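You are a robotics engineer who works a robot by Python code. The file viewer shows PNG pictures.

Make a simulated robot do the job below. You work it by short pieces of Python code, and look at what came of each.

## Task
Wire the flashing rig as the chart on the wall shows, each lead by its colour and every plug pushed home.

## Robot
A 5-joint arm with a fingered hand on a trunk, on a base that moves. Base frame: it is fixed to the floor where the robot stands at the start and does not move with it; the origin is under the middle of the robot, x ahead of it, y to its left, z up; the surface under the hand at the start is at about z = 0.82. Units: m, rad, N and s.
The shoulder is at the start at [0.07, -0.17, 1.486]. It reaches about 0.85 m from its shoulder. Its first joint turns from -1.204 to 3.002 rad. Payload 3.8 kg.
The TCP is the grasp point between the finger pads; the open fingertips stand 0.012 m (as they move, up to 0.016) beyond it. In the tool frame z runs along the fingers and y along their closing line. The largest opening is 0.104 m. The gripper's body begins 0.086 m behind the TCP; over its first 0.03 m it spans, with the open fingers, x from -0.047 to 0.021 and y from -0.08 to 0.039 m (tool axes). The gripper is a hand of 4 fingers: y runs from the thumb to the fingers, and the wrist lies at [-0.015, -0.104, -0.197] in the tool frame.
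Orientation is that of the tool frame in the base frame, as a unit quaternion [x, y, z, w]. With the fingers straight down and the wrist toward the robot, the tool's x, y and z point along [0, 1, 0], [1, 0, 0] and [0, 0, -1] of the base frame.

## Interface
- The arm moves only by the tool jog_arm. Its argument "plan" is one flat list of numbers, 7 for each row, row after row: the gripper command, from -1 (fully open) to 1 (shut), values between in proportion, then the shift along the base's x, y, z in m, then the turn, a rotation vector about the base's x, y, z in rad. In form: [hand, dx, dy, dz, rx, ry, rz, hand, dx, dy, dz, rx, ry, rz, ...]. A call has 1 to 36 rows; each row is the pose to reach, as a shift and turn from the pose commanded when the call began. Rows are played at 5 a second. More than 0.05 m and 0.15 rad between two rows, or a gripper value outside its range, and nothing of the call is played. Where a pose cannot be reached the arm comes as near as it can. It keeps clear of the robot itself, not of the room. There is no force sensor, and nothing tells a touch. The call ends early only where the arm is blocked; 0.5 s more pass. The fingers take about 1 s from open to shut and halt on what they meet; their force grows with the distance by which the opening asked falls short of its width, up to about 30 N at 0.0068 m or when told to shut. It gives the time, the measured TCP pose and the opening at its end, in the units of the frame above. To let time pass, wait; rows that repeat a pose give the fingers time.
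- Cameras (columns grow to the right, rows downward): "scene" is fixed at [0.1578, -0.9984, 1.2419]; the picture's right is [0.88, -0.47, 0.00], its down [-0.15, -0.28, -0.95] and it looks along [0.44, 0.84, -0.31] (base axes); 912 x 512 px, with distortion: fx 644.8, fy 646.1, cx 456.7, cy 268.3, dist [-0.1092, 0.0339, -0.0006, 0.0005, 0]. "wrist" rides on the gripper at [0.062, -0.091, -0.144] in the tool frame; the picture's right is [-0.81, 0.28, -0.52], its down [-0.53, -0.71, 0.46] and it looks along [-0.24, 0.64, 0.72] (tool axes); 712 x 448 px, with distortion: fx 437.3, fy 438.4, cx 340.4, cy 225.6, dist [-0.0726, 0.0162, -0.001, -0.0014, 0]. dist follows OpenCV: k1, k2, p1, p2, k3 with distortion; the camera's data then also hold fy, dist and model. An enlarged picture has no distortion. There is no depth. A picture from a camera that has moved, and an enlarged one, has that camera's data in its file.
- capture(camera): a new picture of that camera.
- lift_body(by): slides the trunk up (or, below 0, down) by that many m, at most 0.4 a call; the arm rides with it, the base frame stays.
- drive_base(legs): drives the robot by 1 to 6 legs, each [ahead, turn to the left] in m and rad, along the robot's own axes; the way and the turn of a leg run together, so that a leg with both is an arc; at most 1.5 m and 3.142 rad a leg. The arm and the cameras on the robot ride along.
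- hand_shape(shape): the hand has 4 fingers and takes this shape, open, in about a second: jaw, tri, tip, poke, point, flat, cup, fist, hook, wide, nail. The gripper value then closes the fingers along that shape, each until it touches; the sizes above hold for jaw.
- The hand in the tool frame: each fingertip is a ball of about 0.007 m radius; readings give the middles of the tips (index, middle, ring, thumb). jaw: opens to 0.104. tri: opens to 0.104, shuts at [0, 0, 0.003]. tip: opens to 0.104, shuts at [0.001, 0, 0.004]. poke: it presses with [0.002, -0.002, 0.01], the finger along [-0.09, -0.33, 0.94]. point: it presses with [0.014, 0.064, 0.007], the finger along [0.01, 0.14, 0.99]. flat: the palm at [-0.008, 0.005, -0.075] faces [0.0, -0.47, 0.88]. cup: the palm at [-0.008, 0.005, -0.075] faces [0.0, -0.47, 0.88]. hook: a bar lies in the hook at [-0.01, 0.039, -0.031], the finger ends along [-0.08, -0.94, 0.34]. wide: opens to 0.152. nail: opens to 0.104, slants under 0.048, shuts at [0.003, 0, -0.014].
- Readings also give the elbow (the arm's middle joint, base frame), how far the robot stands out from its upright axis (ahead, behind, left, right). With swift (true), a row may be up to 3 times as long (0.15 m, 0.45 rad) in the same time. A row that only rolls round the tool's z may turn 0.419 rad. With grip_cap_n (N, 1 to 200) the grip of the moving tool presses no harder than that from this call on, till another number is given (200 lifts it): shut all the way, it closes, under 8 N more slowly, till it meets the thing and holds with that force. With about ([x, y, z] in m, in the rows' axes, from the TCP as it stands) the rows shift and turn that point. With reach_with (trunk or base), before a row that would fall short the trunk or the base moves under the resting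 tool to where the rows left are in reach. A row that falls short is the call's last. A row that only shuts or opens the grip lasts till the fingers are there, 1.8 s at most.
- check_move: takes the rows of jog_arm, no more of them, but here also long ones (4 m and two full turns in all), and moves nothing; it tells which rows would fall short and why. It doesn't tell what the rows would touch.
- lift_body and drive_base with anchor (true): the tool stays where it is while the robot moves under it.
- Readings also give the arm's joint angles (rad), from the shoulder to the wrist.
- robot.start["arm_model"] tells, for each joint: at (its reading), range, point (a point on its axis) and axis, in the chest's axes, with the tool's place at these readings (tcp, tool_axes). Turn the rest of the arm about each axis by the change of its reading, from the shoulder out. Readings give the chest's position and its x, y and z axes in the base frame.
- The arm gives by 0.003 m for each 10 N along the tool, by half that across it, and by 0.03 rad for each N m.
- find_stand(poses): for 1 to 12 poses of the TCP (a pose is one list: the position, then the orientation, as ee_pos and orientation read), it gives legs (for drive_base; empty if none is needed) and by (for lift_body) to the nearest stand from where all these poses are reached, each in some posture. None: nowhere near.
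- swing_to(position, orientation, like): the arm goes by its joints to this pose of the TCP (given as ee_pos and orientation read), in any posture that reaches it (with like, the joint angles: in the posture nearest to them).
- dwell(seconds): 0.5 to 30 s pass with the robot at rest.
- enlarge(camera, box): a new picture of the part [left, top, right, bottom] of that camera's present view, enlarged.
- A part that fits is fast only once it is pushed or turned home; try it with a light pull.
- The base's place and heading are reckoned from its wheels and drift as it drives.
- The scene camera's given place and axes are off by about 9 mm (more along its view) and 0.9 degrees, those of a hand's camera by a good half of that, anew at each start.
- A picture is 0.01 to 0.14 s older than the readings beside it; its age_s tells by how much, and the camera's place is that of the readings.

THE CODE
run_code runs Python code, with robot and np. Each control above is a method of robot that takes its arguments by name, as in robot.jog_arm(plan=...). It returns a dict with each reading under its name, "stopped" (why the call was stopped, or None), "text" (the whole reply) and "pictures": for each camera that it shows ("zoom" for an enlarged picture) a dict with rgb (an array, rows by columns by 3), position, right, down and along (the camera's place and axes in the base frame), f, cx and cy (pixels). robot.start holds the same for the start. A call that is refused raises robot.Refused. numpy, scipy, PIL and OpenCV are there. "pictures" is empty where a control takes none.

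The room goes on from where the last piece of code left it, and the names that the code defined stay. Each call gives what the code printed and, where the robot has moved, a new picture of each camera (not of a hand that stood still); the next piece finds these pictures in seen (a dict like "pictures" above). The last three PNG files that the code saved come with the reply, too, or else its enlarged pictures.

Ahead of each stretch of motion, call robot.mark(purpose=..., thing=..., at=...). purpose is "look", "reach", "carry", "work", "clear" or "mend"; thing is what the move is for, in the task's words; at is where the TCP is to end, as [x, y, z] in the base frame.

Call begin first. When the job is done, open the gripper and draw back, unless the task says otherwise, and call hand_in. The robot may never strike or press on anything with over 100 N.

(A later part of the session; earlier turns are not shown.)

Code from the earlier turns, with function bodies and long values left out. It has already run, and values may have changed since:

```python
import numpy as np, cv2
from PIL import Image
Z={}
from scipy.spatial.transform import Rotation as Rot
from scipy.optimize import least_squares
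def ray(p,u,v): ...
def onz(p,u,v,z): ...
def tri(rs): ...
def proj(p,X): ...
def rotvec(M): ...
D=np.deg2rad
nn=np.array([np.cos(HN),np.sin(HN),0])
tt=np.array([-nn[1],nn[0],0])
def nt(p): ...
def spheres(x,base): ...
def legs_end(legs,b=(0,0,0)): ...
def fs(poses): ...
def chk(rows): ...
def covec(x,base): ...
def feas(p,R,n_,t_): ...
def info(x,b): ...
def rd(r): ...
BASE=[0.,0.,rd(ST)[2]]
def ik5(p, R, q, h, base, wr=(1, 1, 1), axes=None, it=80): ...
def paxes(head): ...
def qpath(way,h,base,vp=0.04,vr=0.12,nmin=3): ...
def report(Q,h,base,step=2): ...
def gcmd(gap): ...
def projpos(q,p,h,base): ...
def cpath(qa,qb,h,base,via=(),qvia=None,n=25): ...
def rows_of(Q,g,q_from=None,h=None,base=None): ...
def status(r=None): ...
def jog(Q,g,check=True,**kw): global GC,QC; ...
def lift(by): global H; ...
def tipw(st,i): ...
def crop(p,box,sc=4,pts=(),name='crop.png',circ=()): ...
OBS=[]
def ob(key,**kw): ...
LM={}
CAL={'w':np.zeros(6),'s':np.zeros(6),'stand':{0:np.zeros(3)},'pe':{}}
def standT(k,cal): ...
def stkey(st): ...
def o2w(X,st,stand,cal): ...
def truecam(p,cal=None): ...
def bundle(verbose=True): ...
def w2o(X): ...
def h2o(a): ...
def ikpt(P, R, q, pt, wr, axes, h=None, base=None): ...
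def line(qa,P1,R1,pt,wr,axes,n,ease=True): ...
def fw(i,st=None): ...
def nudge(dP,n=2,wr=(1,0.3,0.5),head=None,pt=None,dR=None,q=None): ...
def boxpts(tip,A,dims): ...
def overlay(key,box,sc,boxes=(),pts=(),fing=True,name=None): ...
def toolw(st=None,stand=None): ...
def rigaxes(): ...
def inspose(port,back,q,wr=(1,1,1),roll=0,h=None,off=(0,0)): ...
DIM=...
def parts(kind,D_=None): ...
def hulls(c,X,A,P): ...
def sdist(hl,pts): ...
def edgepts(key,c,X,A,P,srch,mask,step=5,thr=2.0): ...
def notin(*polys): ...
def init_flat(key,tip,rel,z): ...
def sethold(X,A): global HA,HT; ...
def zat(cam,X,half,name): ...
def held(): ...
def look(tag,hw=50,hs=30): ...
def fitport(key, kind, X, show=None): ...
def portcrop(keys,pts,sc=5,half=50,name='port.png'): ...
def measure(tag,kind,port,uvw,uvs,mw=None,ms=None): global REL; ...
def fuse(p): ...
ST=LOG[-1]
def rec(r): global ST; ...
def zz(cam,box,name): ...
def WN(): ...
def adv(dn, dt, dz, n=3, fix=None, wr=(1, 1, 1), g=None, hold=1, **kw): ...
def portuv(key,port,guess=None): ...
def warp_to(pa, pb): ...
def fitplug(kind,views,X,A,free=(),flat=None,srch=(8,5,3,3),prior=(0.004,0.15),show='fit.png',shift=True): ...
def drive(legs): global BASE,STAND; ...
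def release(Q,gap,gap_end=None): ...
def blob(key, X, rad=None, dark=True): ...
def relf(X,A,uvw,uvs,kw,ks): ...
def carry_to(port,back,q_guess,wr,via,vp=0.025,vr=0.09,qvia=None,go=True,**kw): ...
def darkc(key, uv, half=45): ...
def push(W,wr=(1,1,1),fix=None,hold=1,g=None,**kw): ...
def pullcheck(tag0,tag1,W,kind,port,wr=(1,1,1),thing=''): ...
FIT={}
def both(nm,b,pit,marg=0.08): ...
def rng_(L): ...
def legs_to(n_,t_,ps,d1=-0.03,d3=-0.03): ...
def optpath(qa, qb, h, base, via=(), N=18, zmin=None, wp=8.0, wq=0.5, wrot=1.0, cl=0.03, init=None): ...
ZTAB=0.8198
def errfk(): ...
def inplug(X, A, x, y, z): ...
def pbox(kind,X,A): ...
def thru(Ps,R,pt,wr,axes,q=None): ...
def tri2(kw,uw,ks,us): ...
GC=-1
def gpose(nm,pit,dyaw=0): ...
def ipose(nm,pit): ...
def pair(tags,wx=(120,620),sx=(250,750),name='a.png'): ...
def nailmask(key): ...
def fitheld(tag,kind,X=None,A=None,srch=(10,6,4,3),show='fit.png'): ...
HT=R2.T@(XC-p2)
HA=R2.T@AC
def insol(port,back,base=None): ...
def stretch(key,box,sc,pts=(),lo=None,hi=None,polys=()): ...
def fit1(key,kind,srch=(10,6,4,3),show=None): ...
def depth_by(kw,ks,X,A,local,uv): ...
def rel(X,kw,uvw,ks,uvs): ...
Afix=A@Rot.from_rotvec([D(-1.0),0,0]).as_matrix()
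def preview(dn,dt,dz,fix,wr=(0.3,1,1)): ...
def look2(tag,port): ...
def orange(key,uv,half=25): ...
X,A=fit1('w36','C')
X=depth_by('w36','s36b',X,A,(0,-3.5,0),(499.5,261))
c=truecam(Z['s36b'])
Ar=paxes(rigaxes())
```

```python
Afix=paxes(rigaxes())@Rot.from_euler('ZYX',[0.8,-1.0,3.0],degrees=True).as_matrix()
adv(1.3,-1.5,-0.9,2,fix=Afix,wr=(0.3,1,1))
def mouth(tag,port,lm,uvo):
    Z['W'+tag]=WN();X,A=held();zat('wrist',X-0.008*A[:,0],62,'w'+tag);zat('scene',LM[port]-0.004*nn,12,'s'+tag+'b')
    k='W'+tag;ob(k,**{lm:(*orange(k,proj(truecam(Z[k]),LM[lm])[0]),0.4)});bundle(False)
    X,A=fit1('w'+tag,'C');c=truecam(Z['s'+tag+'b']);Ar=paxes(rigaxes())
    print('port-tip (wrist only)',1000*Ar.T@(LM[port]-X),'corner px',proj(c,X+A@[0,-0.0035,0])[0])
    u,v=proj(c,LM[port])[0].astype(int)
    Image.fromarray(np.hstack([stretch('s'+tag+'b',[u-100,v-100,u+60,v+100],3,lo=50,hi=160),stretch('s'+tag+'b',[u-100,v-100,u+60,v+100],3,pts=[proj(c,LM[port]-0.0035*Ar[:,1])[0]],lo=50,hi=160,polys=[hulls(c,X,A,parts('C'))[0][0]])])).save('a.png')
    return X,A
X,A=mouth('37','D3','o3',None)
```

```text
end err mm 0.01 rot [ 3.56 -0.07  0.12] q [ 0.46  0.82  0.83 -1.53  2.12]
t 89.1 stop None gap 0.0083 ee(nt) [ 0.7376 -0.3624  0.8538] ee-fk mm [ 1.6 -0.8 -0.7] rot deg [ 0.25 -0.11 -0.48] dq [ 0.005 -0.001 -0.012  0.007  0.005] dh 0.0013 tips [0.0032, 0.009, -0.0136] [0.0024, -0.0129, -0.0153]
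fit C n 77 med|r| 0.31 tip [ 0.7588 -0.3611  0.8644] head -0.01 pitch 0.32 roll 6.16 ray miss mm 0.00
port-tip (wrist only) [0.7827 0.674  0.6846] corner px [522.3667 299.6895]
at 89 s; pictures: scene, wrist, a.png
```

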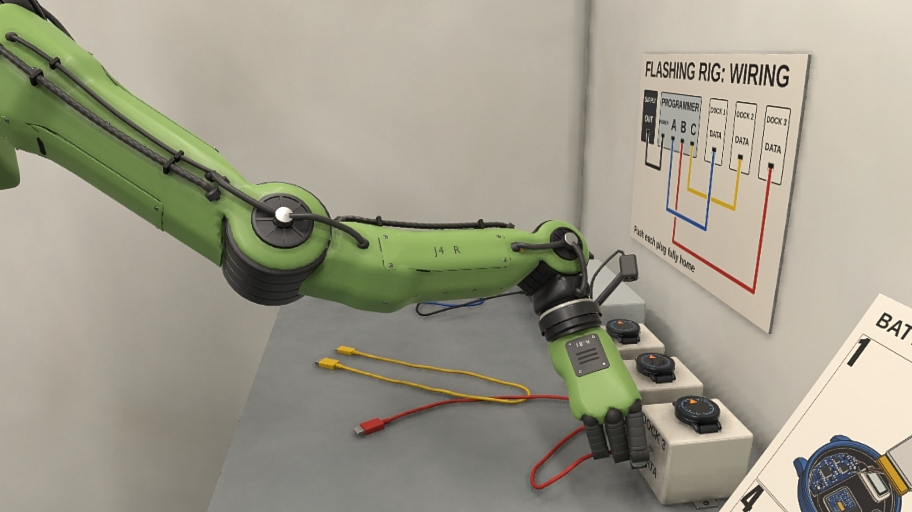

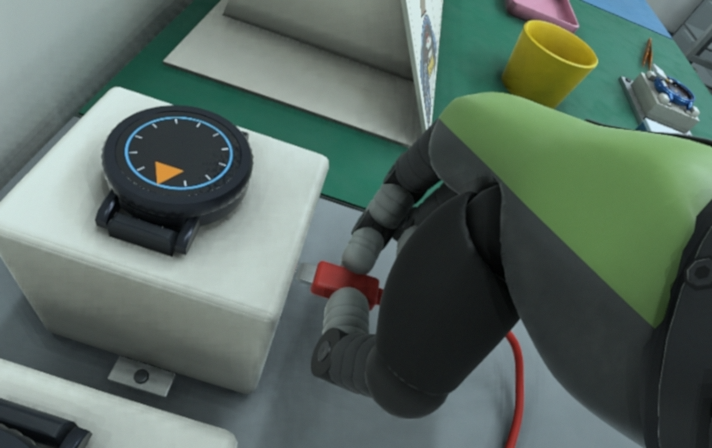

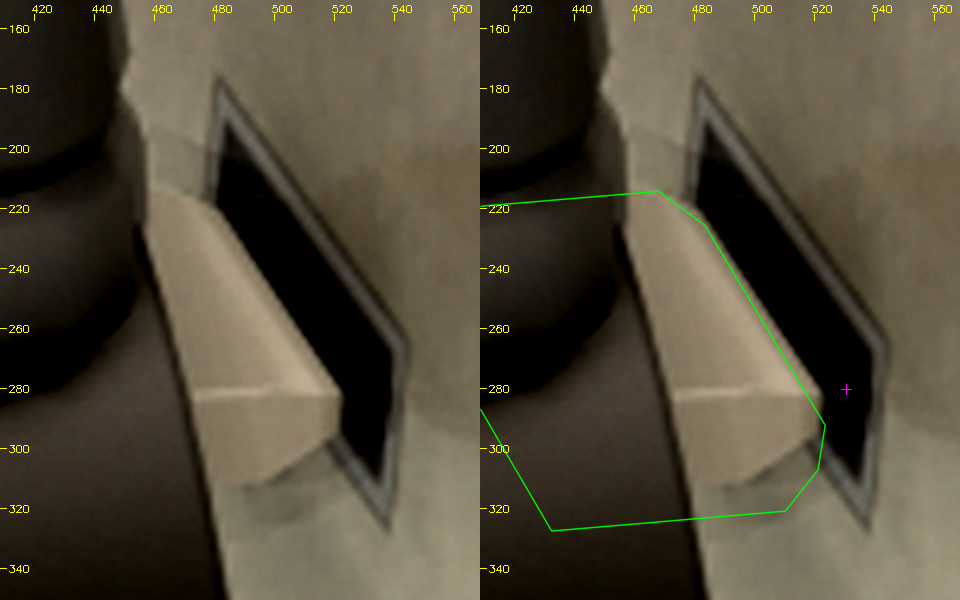

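```python
X=depth_by('w37','s37b',X,A,(0,-3.5,0),(522,289));sethold(X,A);print(1000*paxes(rigaxes()).T@(LM['D3']-X))
HT0,HA0=HT.copy(),HA.copy()
push([(1.5,0.25,0.2),(3.5,0.3,0.25),(6,0.4,0.25),(8.5,0.7,0.25),(10.5,1.1,0.25),(12,1.5,0.25)],wr=(0.3,1,1),grip_cap_n=16)
Z['W38']=WN();zat('wrist',LM['D3']-0.012*nn,48,'w38');zat('scene',LM['D3']-0.015*nn,26,'s38')
```

```text
depth shift mm -0.70 resid px [-1.1  0.2]
HT [ 0.0223 -0.003  -0.0049] axis [ 0.9504 -0.0899  0.2978]
[0.7756 0.2817 0.0994]
end rot err [ 2.22 -0.07  0.09] pos 0.01
t 90.7 stop None gap 0.0075 ee(nt) [ 0.7454 -0.3617  0.8557] ee-fk mm [-2.6 -2.2  1. ] rot deg [-0.02  0.12 -0.49] dq [ 0.001 -0.001 -0.007 -0.     0.005] dh 0.0009 tips [0.0028, 0.01, -0.0119] [0.0013, -0.0134, -0.0146]
at 91 s; pictures: scene, wrist, 409_zoom.png, 410_zoom.png
```

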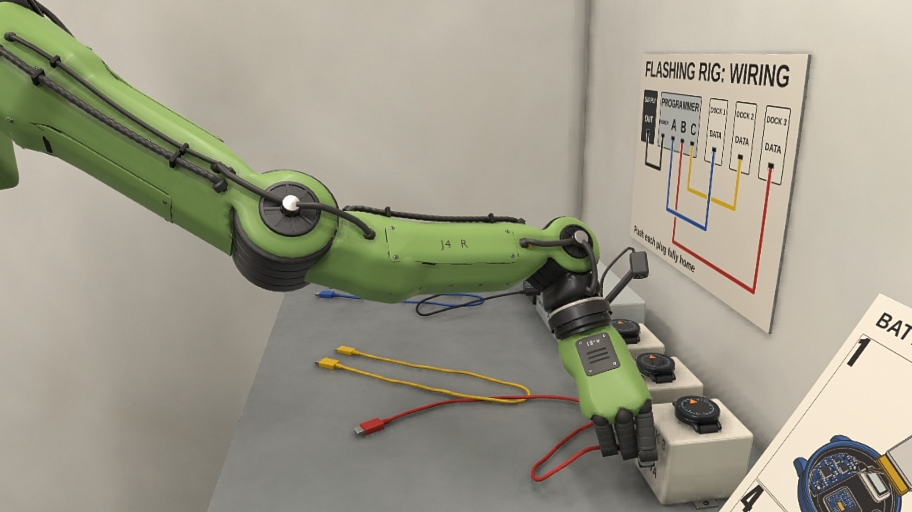

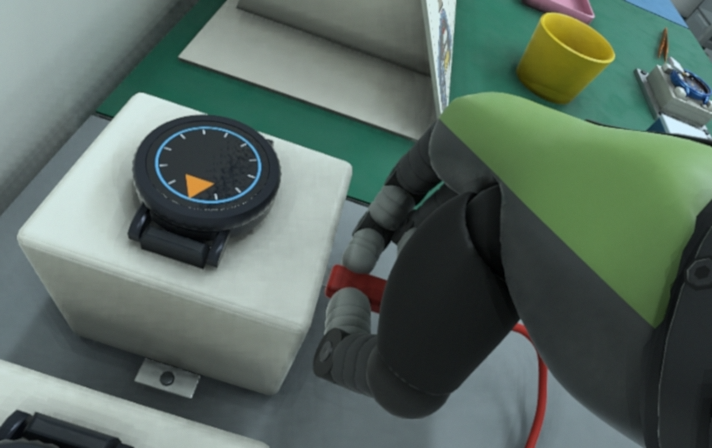

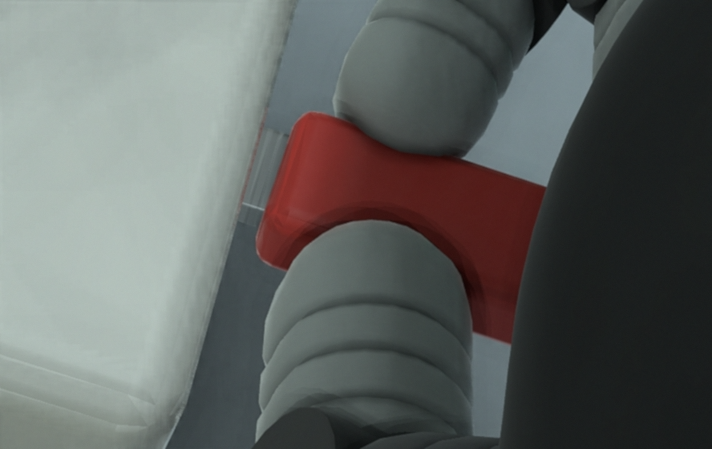

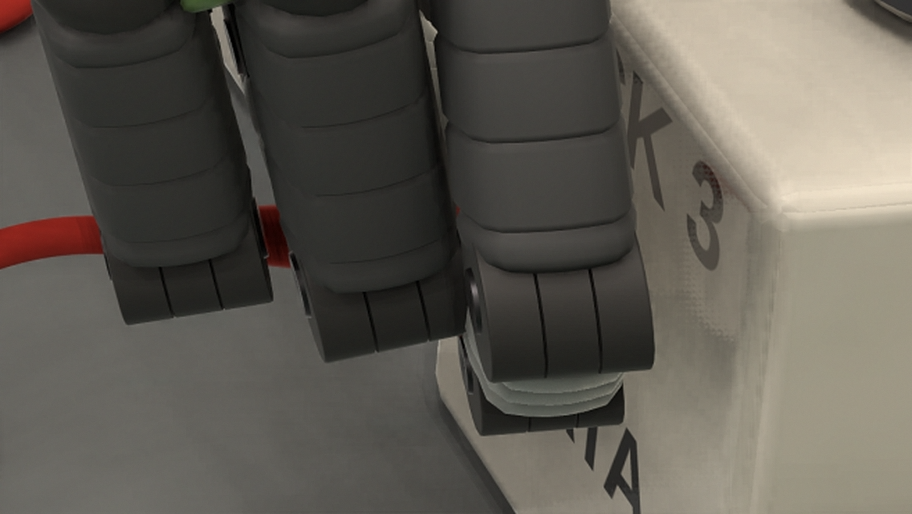

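```python
ob('W38',o3=(*orange('W38',(197,186)),0.4),sc3=(167,378.5,0.7));bundle(False)
HT=HT0-0.0055*HA0[:,0]
X,A=held();Ar=paxes(rigaxes())
X,A,_=fitplug('C',{'w38':lambda p,m=nailmask('w38'):m(p) and p[0]>245+(210-p[1])*0.25,'s38':lambda p:262<p[0]<290},X,A@Rot.from_rotvec([0,D(5),0]).as_matrix(),srch=(16,10,5,3),prior=(0.002,0.2))
print('port-tip',1000*Ar.T@(LM['D3']-X));print([np.round(1000*A.T@(fw(i)-X),1) for i in (0,3)])
c=truecam(Z['s38'])
Image.fromarray(stretch('s38',[180,150,520,330],3,polys=[h_[0] for h_ in hulls(c,LM['D3']+0.003*nn,Ar,parts('C'))])).save('a.png')
```

```text
fit C n 45 med|r| 0.24 tip [ 0.7622 -0.3616  0.8635] head -4.54 pitch -6.80 roll 4.11 ray miss mm 0.35
port-tip [-2.539   1.0202  1.587 ]
[array([-15.7, -10.2,   2.1]), array([-18. ,  13.3,   2.8])]
at 91 s; pictures: fit.png, a.png
```

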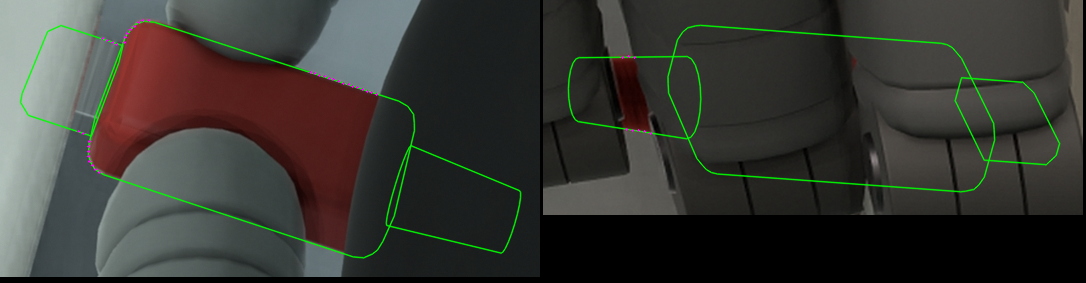

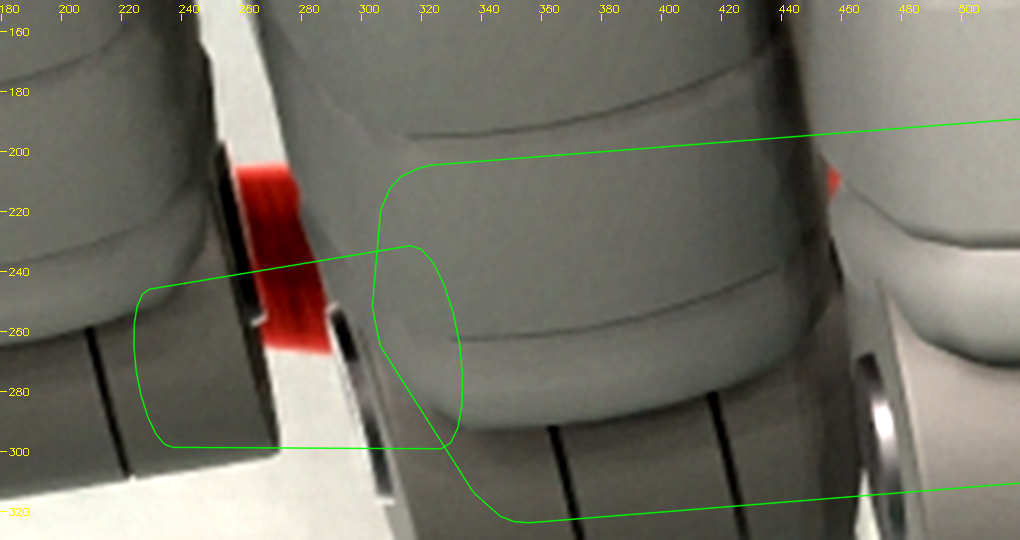

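```python
sethold(X,A);HT0,HA0=HT.copy(),HA.copy()
push([(-0.5,0,0),(-0.5,-0.4,-0.8),(-0.5,-0.9,-1.8),(0,-1.0,-2.2)],wr=(0.3,1,1),grip_cap_n=200)
def probe(tag,lm='o3',port='D3',smask=None,kind='C'):
    k='W'+tag;Z[k]=WN();zat('wrist',LM[port]-0.012*nn,48,'w'+tag);zat('scene',LM[port]-0.015*nn,26,'s'+tag)
    if lm: ob(k,**{lm:(*orange(k,proj(truecam(Z[k]),LM[lm])[0]),0.4)});bundle(False)
probe('39')
```

```text
HT [ 0.0164 -0.0004 -0.004 ] axis [ 0.9112 -0.0064  0.412 ]
end rot err [ 0.08 -0.    0.  ] pos 0.00
t 92.9 stop None gap 0.0059 ee(nt) [ 0.7479 -0.3616  0.8532] ee-fk mm [-0.1 -1.1  0.7] rot deg [ 0.11  0.06 -0.21] dq [ 0.003  0.    -0.009  0.002  0.005] dh 0.0009 tips [0.0039, 0.0087, -0.0138] [0.0024, -0.013, -0.0145]
at 93 s; pictures: scene, wrist, 416_zoom.png, 417_zoom.png
```

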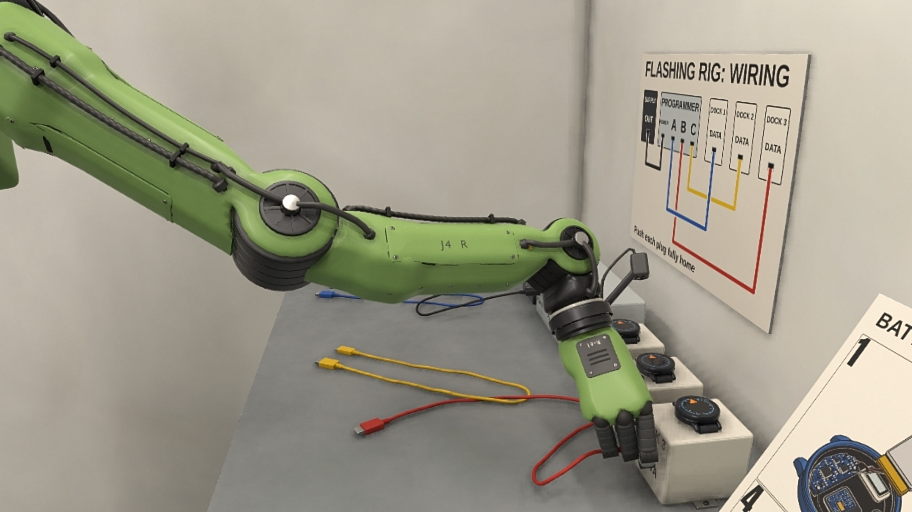

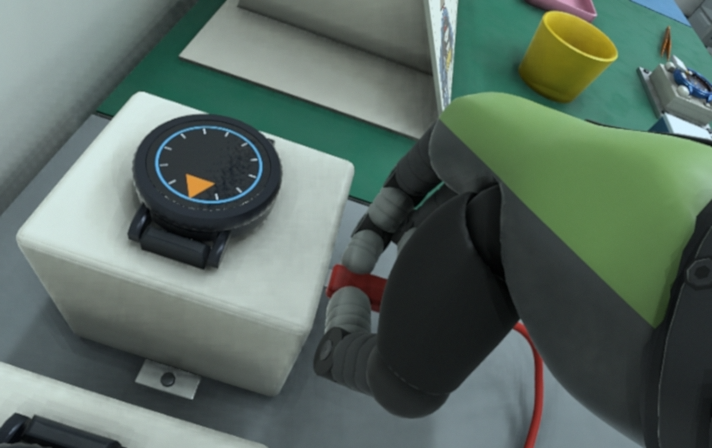

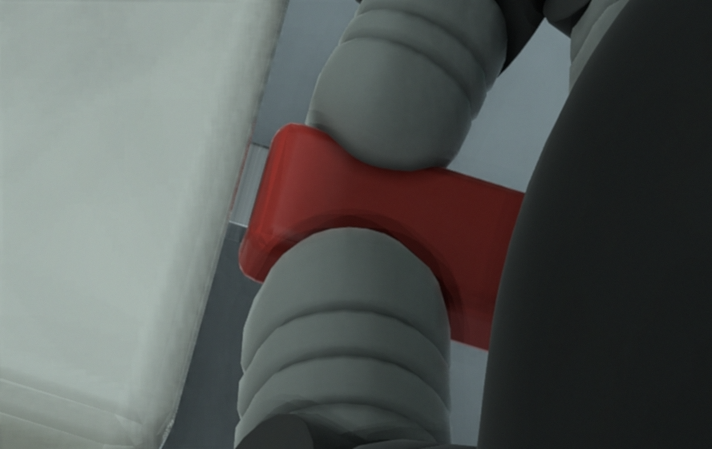

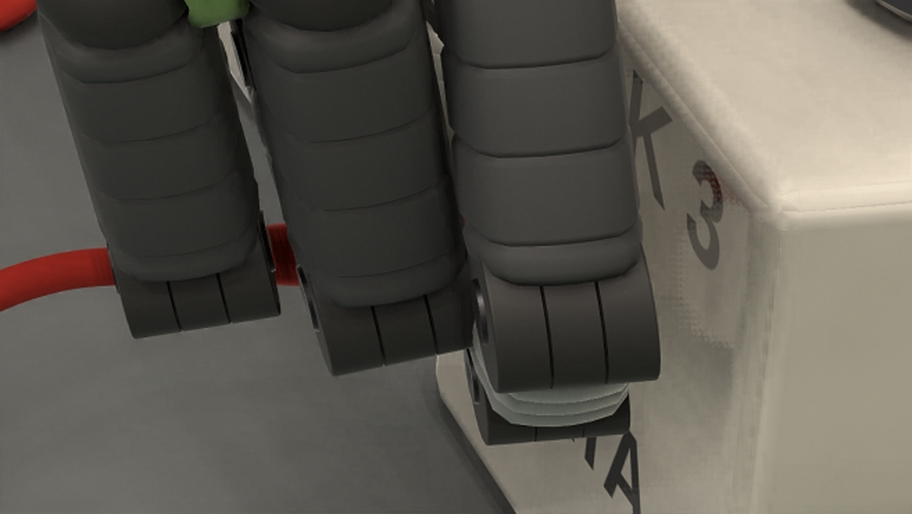

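```python
def fitin(tag,port,kind,wm,sm,srch=(14,8,5,3)):
    X,A=held();Ar=paxes(rigaxes())
    X,A,_=fitplug(kind,{'w'+tag:lambda p,m=nailmask('w'+tag):m(p) and wm(p),'s'+tag:sm},X,A,srch=srch,prior=(0.002,0.1))
    print('port-tip',np.round(1000*Ar.T@(LM[port]-X),2),'at face',np.round(1000*Ar.T@(LM[port]-X-A[:,0]*((LM[port]-X)@Ar[:,0])),2),'tips',[np.round(1000*A.T@(fw(i)-X),1) for i in (0,3)],'tips from face',[round(1000*(fw(i)-LM[port])@Ar[:,0],1) for i in (0,3)]);sethold(X,A);return X,A
X,A=fitin('39','D3','C',lambda p:p[0]>230+(220-p[1])*0.25,lambda p:268<p[0]<296)
c=truecam(Z['s39'])
print(proj(c,LM['D3']+Ar[:,0]*(0.0033-0.0375)),proj(c,X-0.0375*A[:,0]))
```

```text
fit C n 37 med|r| 0.21 tip [ 0.7627 -0.362   0.8624] head -2.67 pitch -6.41 roll 0.97 ray miss mm 0.23
port-tip [-3.06  1.48  2.68] at face [-0.02  1.34  2.34] tips [array([-15.2,  -8.8,   3.7]), array([-16.1,  13. ,   4. ])] tips from face [np.float64(-12.0), np.float64(-11.8)]
HT [ 0.0159 -0.0006 -0.0042] axis [ 0.9126 -0.0366  0.4073]
[[279.9976 267.5713]] [[280.4892 254.0642]]
at 93 s; pictures: fit.png
```

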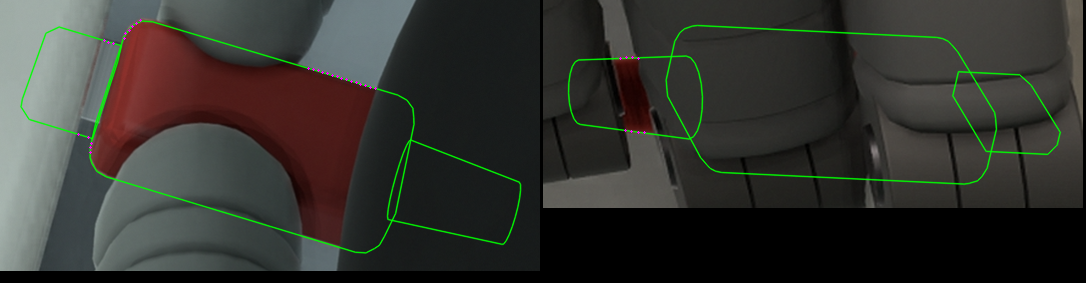

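```python
push([(1.5,0,-0.4),(3.2,0.2,-0.8),(5,0.4,-1.1),(6.5,0.7,-1.3)],wr=(0.3,1,1))
probe('40')
```

```text
end rot err [ 1.46 -0.06  0.06] pos 0.00
t 94.2 stop None gap 0.0058 ee(nt) [ 0.751  -0.3617  0.8525] ee-fk mm [-3.5 -2.1  1.3] rot deg [-0.03 -0.06 -0.32] dq [-0.001 -0.    -0.006  0.001  0.007] dh 0.0011 tips [0.0039, 0.0087, -0.0138] [0.0008, -0.0123, -0.0163]
at 94 s; pictures: scene, wrist, 423_zoom.png, 424_zoom.png
```

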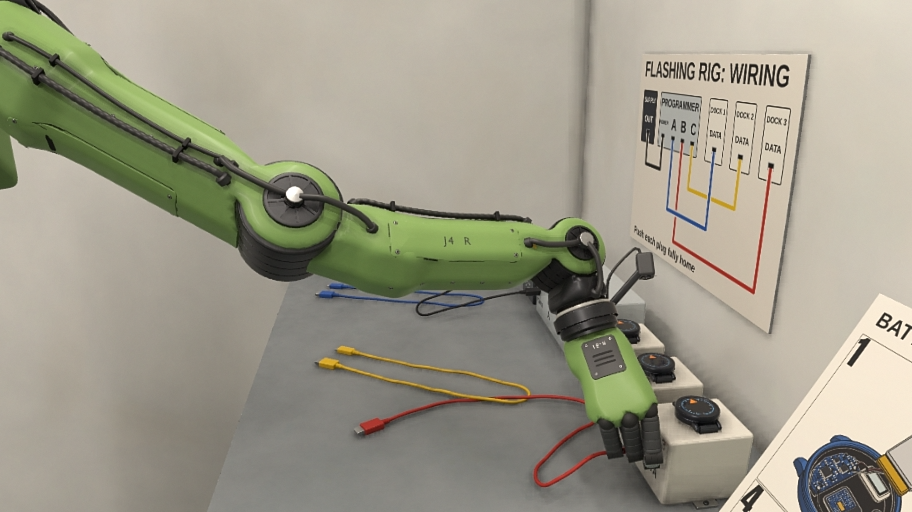

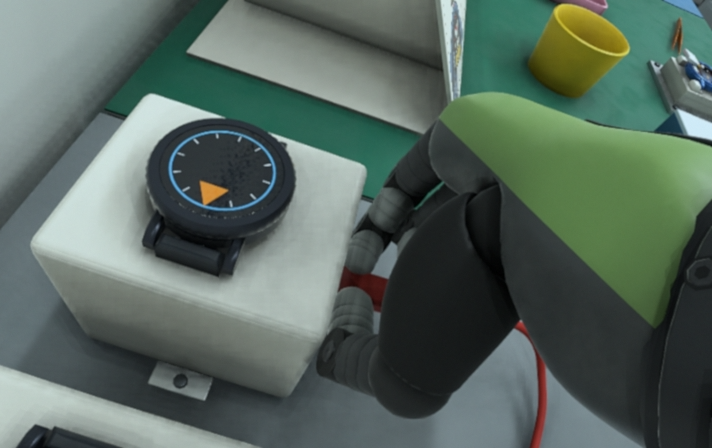

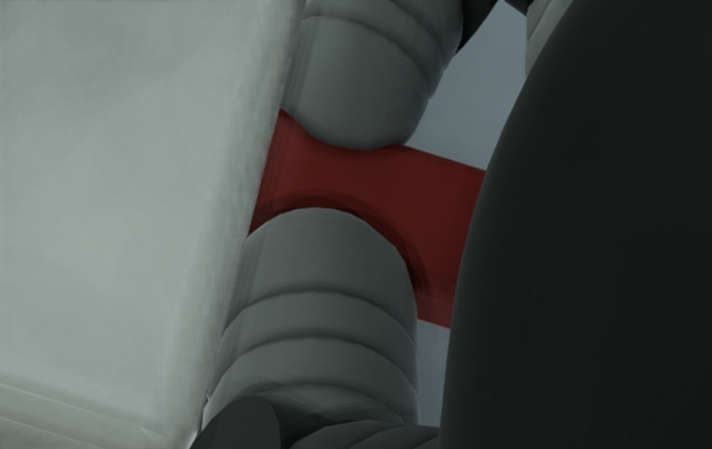

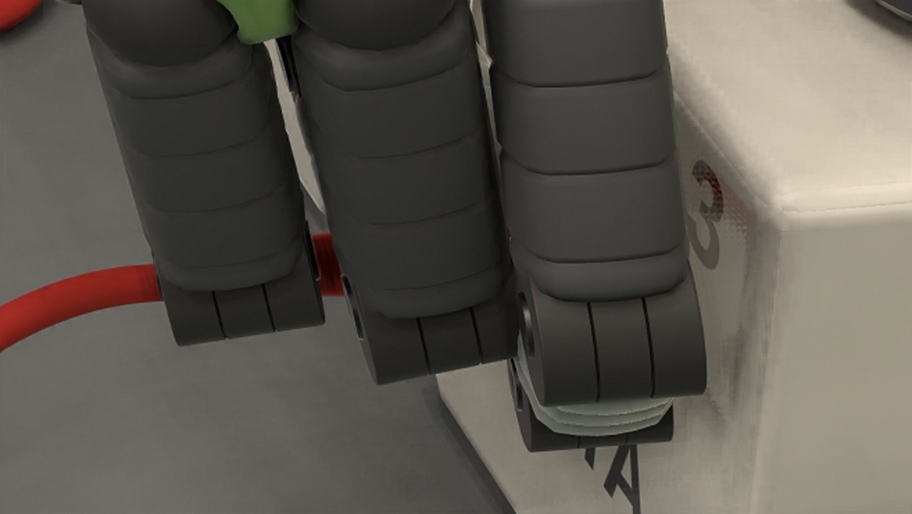

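```python
robot.mark(purpose='work',thing='light pull: red lead at DOCK 3',at=[float(v) for v in ST['ee_pos']])
push([(-3.5,-0.8,0.3),(-7.2,-1.4,0.6),(-7.2,-1.4,0.6)],wr=(0.3,1,1),hold=0)
probe('41')
c=truecam(Z['w41']);im=np.ascontiguousarray(Z['w41']['rgb'].copy())
for V,E in hulls(c,LM['D3']+0.0066*Ar[:,0],Ar,parts('C'))[1:2]: cv2.polylines(im,[np.round(V*16).astype(np.int32)],True,(0,255,0),1,cv2.LINE_AA,4)
Image.fromarray(np.hstack([im[:448,150:600],Z['s41']['rgb'][:448,:750]])).save('a.png')
```

```text
end rot err [-1.61  0.05 -0.06] pos 0.00
t 95.3 stop None gap 0.0055 ee(nt) [ 0.7485 -0.3623  0.8522] ee-fk mm [ 1.2 -1.1  0.4] rot deg [ 0.24  0.06 -0.1 ] dq [ 0.008  0.    -0.015  0.006 -0.002] dh 0.0020 tips [0.0043, 0.0075, -0.0144] [0.0033, -0.0128, -0.0141]
at 95 s; pictures: scene, wrist, a.png
```

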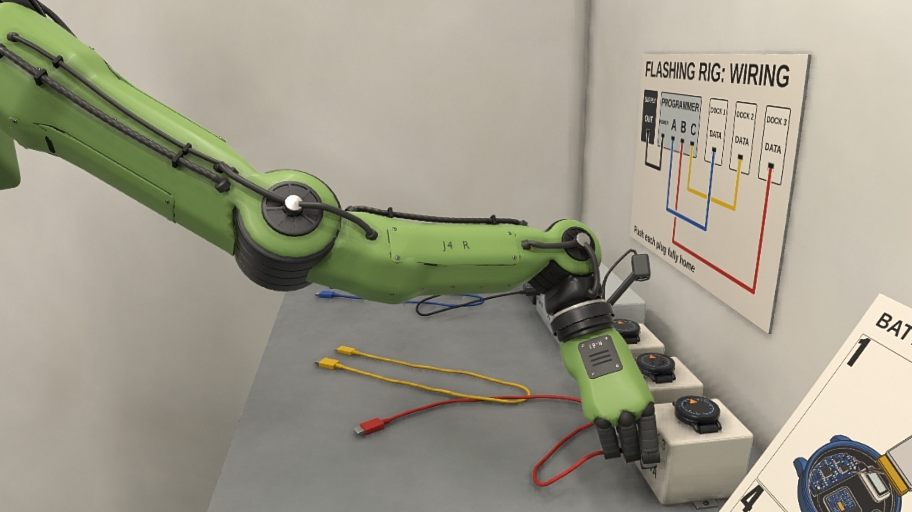

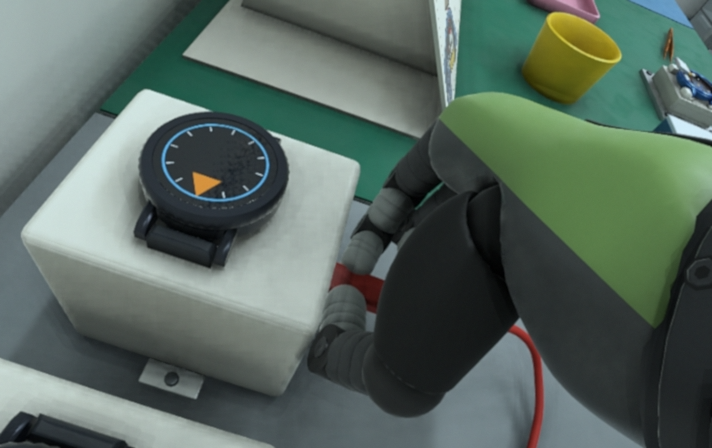

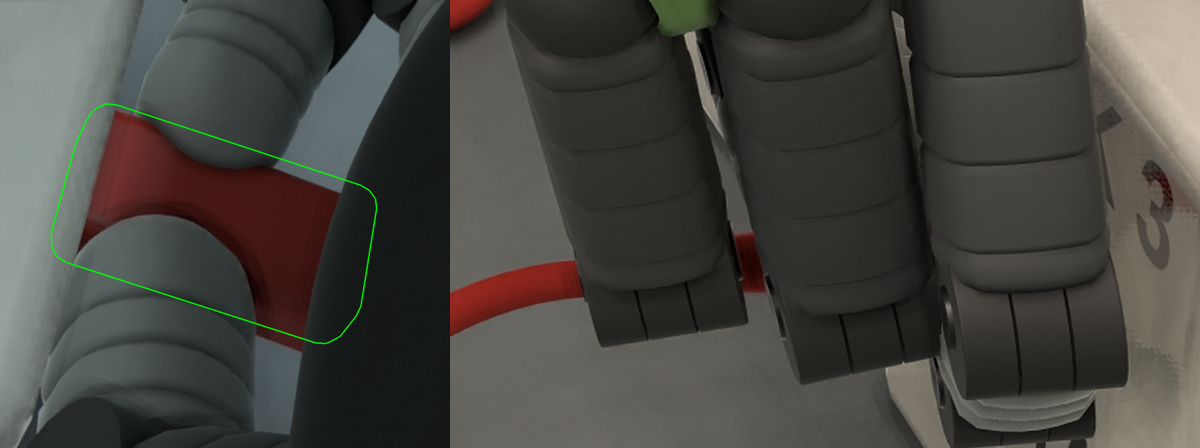

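```python
def redness(im): im=im.astype(np.float32);return (im[...,0]-im[...,1])/(im[...,0]+im[...,1]+10)
for t in ('38','39','40','41'):
    r=redness(Z['s'+t]['rgb']);m=r>0.28;out=[]
    for x in list(range(0,161,20))+list(range(262,345,6)):
        ys=np.nonzero(m[150:380,x])[0]
        if len(ys)>5 and (x<200 or len(ys)>50): out.append('%d:%.1f/%d'%(x,ys.mean()+150,len(ys)))
    print(t,Z['s'+t]['cx'],' '.join(out))
a=[np.clip(redness(Z['s'+t]['rgb'])*500,0,255).astype(np.uint8)[150:400,:560] for t in ('39','40','41')]
Image.fromarray(cv2.resize(np.dstack(a),None,fx=1.6,fy=1.6)).save('a.png')
```

```text
38 -1250.0 0:248.5/40 20:243.0/39 40:238.5/38 60:235.5/38 80:234.5/38 100:246.0/15 268:233.0/54 274:235.5/60
39 -1250.0 0:290.0/41 20:282.5/40 40:276.5/40 60:271.5/38 80:268.5/38 100:266.5/38 280:253.5/60 286:255.0/59
40 -1250.0 0:328.5/46 20:317.5/44 40:308.5/42 60:301.0/41 80:294.5/40 100:289.0/39 120:285.5/38 140:283.5/38 160:296.5/8 322:264.0/61 328:264.0/63
41 -1250.0 0:314.0/43 20:304.5/42 40:297.0/41 60:290.5/40 80:285.0/39 100:281.5/38 120:279.0/37 292:260.8/53 298:262.0/59 304:263.0/57
at 95 s; pictures: a.png
```

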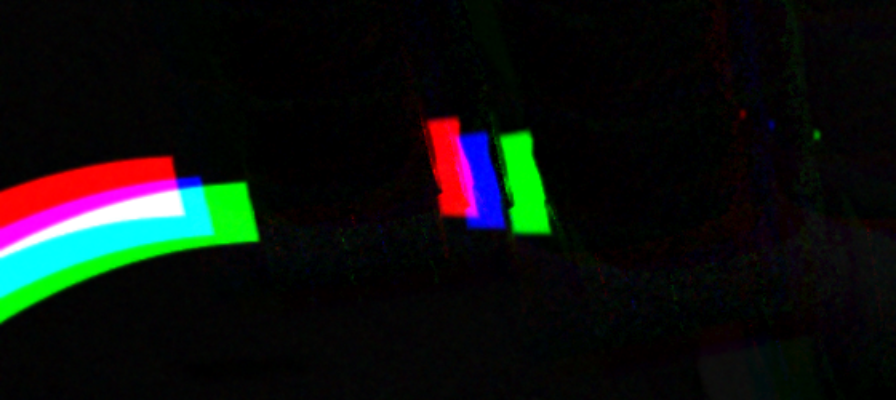

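```python
robot.mark(purpose='mend',thing='red lead at DOCK 3: grip further back to push it home',at=[float(v) for v in np.array(ST['ee_pos'])-0.005*nn])
push([(3,0.4,0),(5.5,0.8,0),(3.2,0.3,0)],wr=(0.3,1,1),hold=0)
g=gcmd(0.021)
push([(0,0,0),(-3,0,0),(-7,0,-0.3),(-9,0,-0.5)],wr=(0.3,1,1),g=g)
probe('42')
c=truecam(Z['w42']);im=np.ascontiguousarray(Z['w42']['rgb'].copy())
for V,E in hulls(c,LM['D3']+0.0066*Ar[:,0],Ar,parts('C'))[1:2]: cv2.polylines(im,[np.round(V*16).astype(np.int32)],True,(0,255,0),1,cv2.LINE_AA,4)
Image.fromarray(np.hstack([im[:448,150:700],Z['s42']['rgb'][:448,:750]])).save('a.png')
```

```text
end rot err [ 0.65 -0.02  0.03] pos 0.00
t 96.2 stop None gap 0.0055 ee(nt) [ 0.7498 -0.3621  0.8525] ee-fk mm [-0.7 -1.3  0.7] rot deg [ 0.13  0.27 -0.04] dq [ 0.007 -0.002 -0.013  0.005 -0.004] dh 0.0015 tips [0.0043, 0.0075, -0.0144] [0.0033, -0.0128, -0.0141]
end rot err [-1.66  0.04 -0.06] pos 0.00
t 98.1 stop None gap 0.0229 ee(nt) [ 0.7415 -0.3618  0.8506] ee-fk mm [-0.  -0.7 -0.7] rot deg [ 0.06  0.1  -0.02] dq [ 0.003 -0.001 -0.008  0.004 -0.   ] dh 0.0021 tips [0.0023, 0.0183, -0.0145] [0.0017, -0.0173, -0.0148]
at 98 s; pictures: scene, wrist, a.png
```

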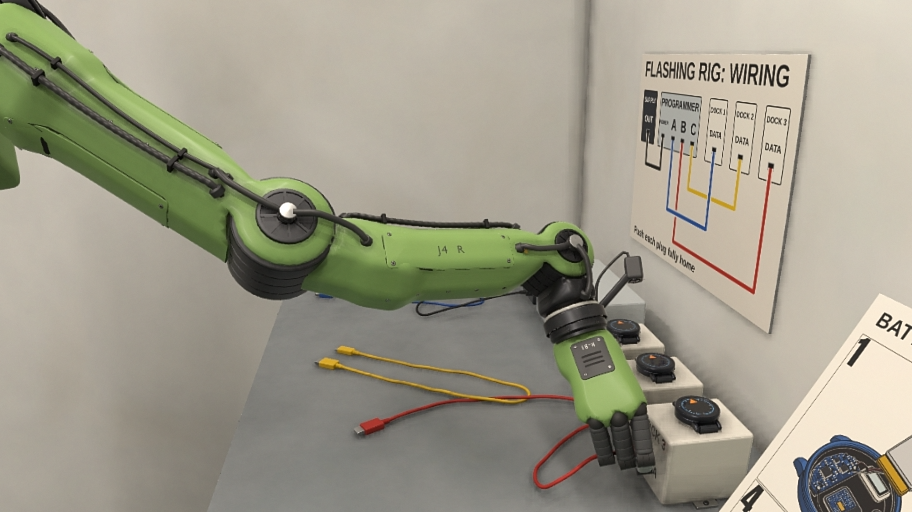

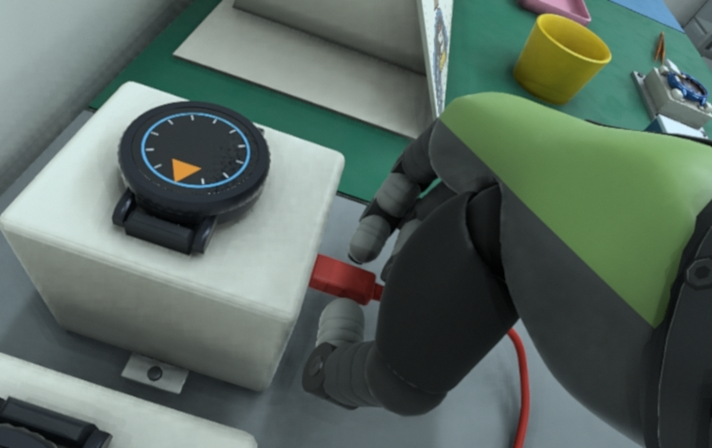

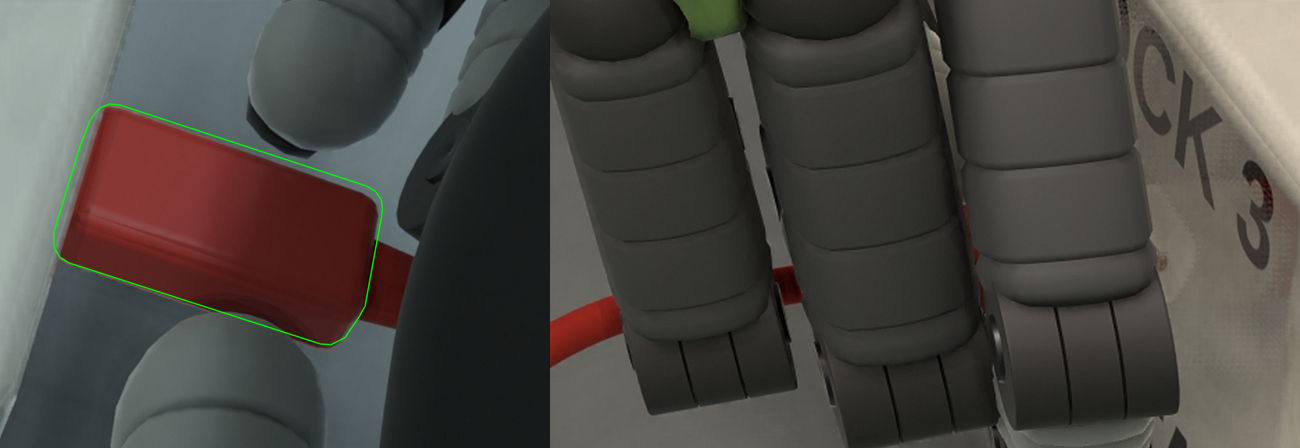

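```python
def depth_w(key,port,kind,mask,A0=None):
    # single wrist view, axis through the socket's centre
    Ar=paxes(rigaxes());Lt=DIM[kind]['Lt']/1000
    X,A,_=fitplug(kind,{key:mask},LM[port]+Lt*Ar[:,0],Ar if A0 is None else A0,flat=LM[port][2],srch=(8,5,3,3),show='fit.png')
    print('port-tip',np.round(1000*Ar.T@(LM[port]-X),2));return X,A
X,A=depth_w('w42','D3','C',lambda p,m=nailmask('w42'):m(p) and p[0]>275)
print([np.round(1000*A.T@(fw(i)-X),1) for i in (0,3)])
```

```text
fit C n 96 med|r| 0.25 tip [ 0.7666 -0.3604  0.8651] head -1.14 pitch 0.01 roll 0.01 ray miss mm 0.00
port-tip [-6.99 -0.17 -0.  ]
[array([-26.1, -19.3,   0.4]), array([-24.5,  16.3,   0.6])]
at 98 s; pictures: fit.png
```

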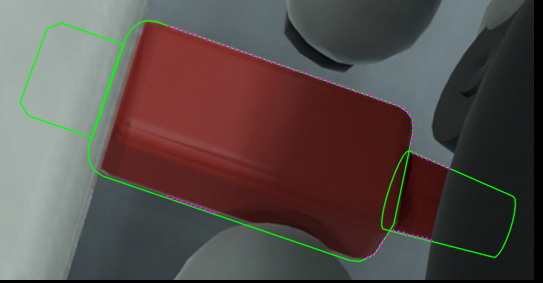

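```python
robot.mark(purpose='work',thing='red lead at DOCK 3: press home and light pull',at=[float(v) for v in np.array(ST['ee_pos'])+0.002*nn])
sethold(X,A)
push([(2,1.6,0.8),(2,1.6,0.8)],wr=(0.3,1,1),g=[GC,1],hold=0,grip_cap_n=20)
push([(2.5,0.3,0),(5.5,0.8,0),(5.5,0.8,0)],wr=(0.3,1,1),hold=0)
probe('43');X1,A1=depth_w('w43','D3','C',lambda p,m=nailmask('w43'):m(p) and p[0]>300)
push([(-4,-0.6,0),(-8.3,-1.0,0),(-8.3,-1.0,0)],wr=(0.3,1,1),hold=0)
probe('44');X2,A2=depth_w('w44','D3','C',lambda p,m=nailmask('w44'):m(p) and p[0]>275)
pair(['43','44'],wx=(150,650),sx=(100,700))
```

```text
HT [ 0.0258 -0.0026 -0.0066] axis [ 0.9514 -0.0629  0.3014]
end rot err [ 0.43 -0.01  0.02] pos 0.00
t 99.4 stop None gap 0.0097 ee(nt) [ 0.744  -0.3617  0.8532] ee-fk mm [ 0.5 -2.3  1.1] rot deg [ 0.03 -0.06 -0.2 ] dq [ 0.004  0.002 -0.012  0.003 -0.002] dh 0.0021 tips [0.0067, 0.0099, -0.0141] [0.0029, -0.0125, -0.0161]
end rot err [ 1.09 -0.03  0.04] pos 0.00
t 100.5 stop None gap 0.0074 ee(nt) [ 0.7462 -0.3605  0.8516] ee-fk mm [-2.8 -2.2 -0.5] rot deg [-0.17  0.22 -0.22] dq [-0.001 -0.    -0.007  0.     0.001] dh 0.0009 tips [0.0027, 0.0101, -0.0142] [0.001, -0.0121, -0.0156]
fit C n 21 med|r| 0.29 tip [ 0.7662 -0.3603  0.8651] head -0.02 pitch -0.00 roll -0.00 ray miss mm 0.00
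port-tip [-6.63 -0.27  0.  ]
end rot err [-1.61  0.04 -0.06] pos 0.00
t 101.6 stop None gap 0.007 ee(nt) [ 0.7438 -0.3608  0.8511] ee-fk mm [ 3.1 -1.1 -1. ] rot deg [0.23 0.14 0.13] dq [ 0.005  0.001 -0.012  0.008 -0.003] dh 0.0018 tips [0.0027, 0.0101, -0.0142] [0.0036, -0.0124, -0.0156]
fit C n 31 med|r| 0.21 tip [ 0.7663 -0.3607  0.8651] head -4.75 pitch -0.00 roll -0.00 ray miss mm 0.00
port-tip [-6.68  0.08  0.  ]
at 102 s; pictures: scene, wrist, fit.png, a.png
```

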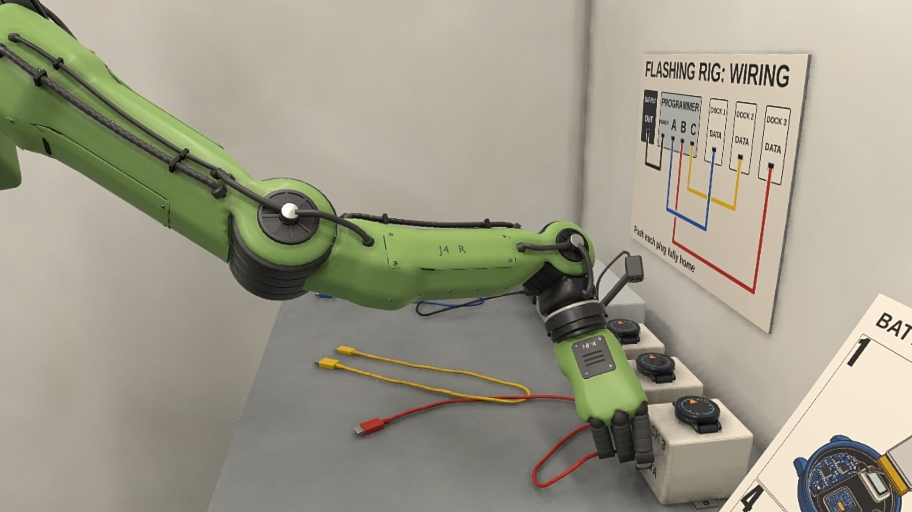

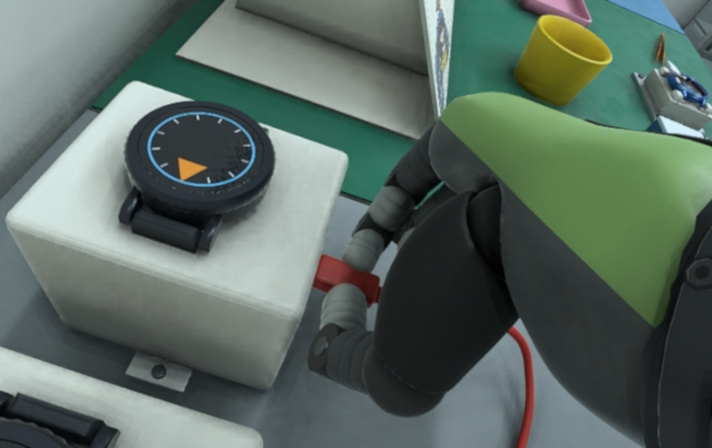

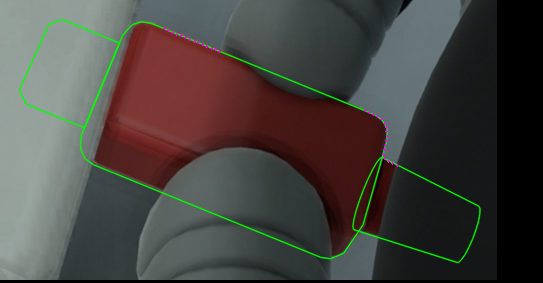

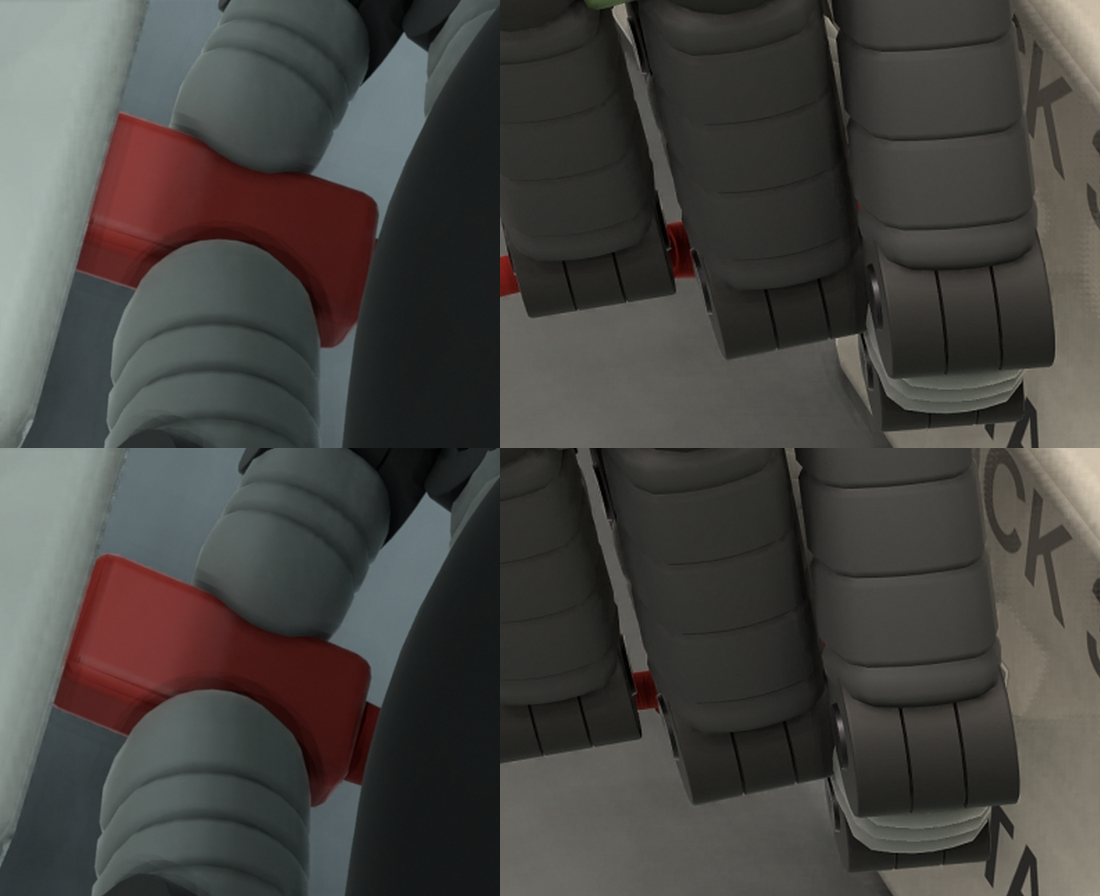

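```python
print('cup',nt(onz(truecam(Z['W42']),560,95,0.82)),'holder',nt(onz(truecam(Z['W42']),680,125,0.82)))
def clear(x,base):
    C,r=spheres(x,base);n_=C@nn;t_=C@tt;z=C[:,2]
    dbox=np.hypot(np.maximum(0.759-n_,0),np.maximum(z-0.915,0))
    dtab=np.hypot(np.maximum(0.317-n_,0),np.maximum(z-0.823,0))
    dpost=np.sqrt(np.maximum(0.68-n_,0)**2+np.maximum(t_+0.5,0)**2+np.maximum(z-1.1,0)**2)
    dstuff=np.sqrt(np.maximum(0.317-n_,0)**2+np.maximum(t_+0.52,0)**2+np.maximum(z-0.95,0)**2)
    return np.min(np.min([0.915-n_,0.425-t_,dbox,dtab,dpost,dstuff],axis=0)-r)
def refit_s(nm,tag,half=22,z=None,mask=None,show=None):
    X,A=FIT[nm];kind=nm[1];zat('scene',X-0.02*A[:,0],half,tag);z=ZTAB+DIM[kind]['T']/2000 if z is None else z
    X=X.copy();X[2]=z;FIT[nm]=fitplug(kind,{tag:mask},X,A,flat=z,srch=(14,8,4,3),show=show)[:2]
refit_s('yA','s44y',show='fit.png')
GB={'A':0.0255,'C':0.0232}
for ps in (50,52,54,56,58):
    b=[BASE[0],BASE[1],D(ps)]
    for pit in (22,25):
        g,i=both('yA',b,pit);print(ps,pit,[info(x,b) for x in g],'|',[info(x,b) for x in i])
```

```text
cup [ 0.581  -0.6607  0.82  ] holder [ 0.4315 -0.7006  0.82  ]
fit A n 149 med|r| 0.24 tip [ 0.3938 -0.0279  0.8243] head 148.49 pitch -0.03 roll -0.02 ray miss mm 0.00
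50 22 ['q=[-0.92  1.19  1.82 -0.07  1.59] h=1.31 sv=0.108 dn=0.2 dt=2.5 dz=-3.3 cl=0.03'] | []
50 25 ['q=[-0.92  1.19  1.78  0.01  1.62] h=1.31 sv=0.109 dn=0.3 dt=2.5 dz=-3.4 cl=0.03'] | []
52 22 ['q=[-0.91  1.13  1.77 -0.04  1.56] h=1.32 sv=0.108 dn=0.2 dt=2.1 dz=-2.8 cl=0.03'] | ['q=[ 0.55  0.89  0.82 -1.75  2.34] h=1.22 sv=0.099 dn=-1.4 dt=-1.4 dz=0.3 cl=0.03']
52 25 ['q=[-0.91  1.13  1.73  0.04  1.59] h=1.32 sv=0.109 dn=0.3 dt=2.1 dz=-3.0 cl=0.03'] | ['q=[ 0.5   0.89  0.88 -1.75  2.39] h=1.22 sv=0.101 dn=-1.2 dt=-1.4 dz=0.4 cl=0.03']
54 22 ['q=[-0.91  1.07  1.71 -0.    1.53] h=1.34 sv=0.107 dn=0.3 dt=1.8 dz=-2.5 cl=0.03'] | ['q=[ 0.54  0.87  0.66 -1.6   2.38] h=1.26 sv=0.087 dn=-1.6 dt=-1.3 dz=0.6 cl=0.03']
54 25 ['q=[-0.91  1.08  1.68  0.07  1.56] h=1.33 sv=0.108 dn=0.3 dt=1.7 dz=-2.6 cl=0.03'] | ['q=[ 0.48  0.87  0.72 -1.6   2.44] h=1.27 sv=0.089 dn=-1.4 dt=-1.3 dz=0.6 cl=0.03']
56 22 ['q=[-0.9   1.02  1.66  0.03  1.5 ] h=1.35 sv=0.106 dn=0.3 dt=1.5 dz=-2.2 cl=0.03'] | ['q=[ 0.55  0.87  0.52 -1.49  2.41] h=1.29 sv=0.079 dn=-1.9 dt=-1.3 dz=0.8 cl=0.03']
56 25 ['q=[-0.9   1.02  1.63  0.1   1.54] h=1.35 sv=0.107 dn=0.3 dt=1.5 dz=-2.3 cl=0.03'] | ['q=[ 0.49  0.86  0.58 -1.49  2.47] h=1.29 sv=0.080 dn=-1.7 dt=-1.3 dz=0.8 cl=0.03']
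58 22 ['q=[-0.89  0.96  1.6   0.07  1.47] h=1.37 sv=0.105 dn=0.3 dt=1.3 dz=-1.9 cl=0.03'] | ['q=[ 0.56  0.88  0.39 -1.4   2.42] h=1.30 sv=0.075 dn=-2.2 dt=-1.2 dz=1.1 cl=0.03']
58 25 ['q=[-0.89  0.97  1.57  0.14  1.51] h=1.36 sv=0.105 dn=0.4 dt=1.3 dz=-2.1 cl=0.03'] | ['q=[ 0.5   0.87  0.46 -1.4   2.48] h=1.31 sv=0.074 dn=-2.0 dt=-1.2 dz=1.1 cl=0.03']
at 102 s; pictures: fit.png
```

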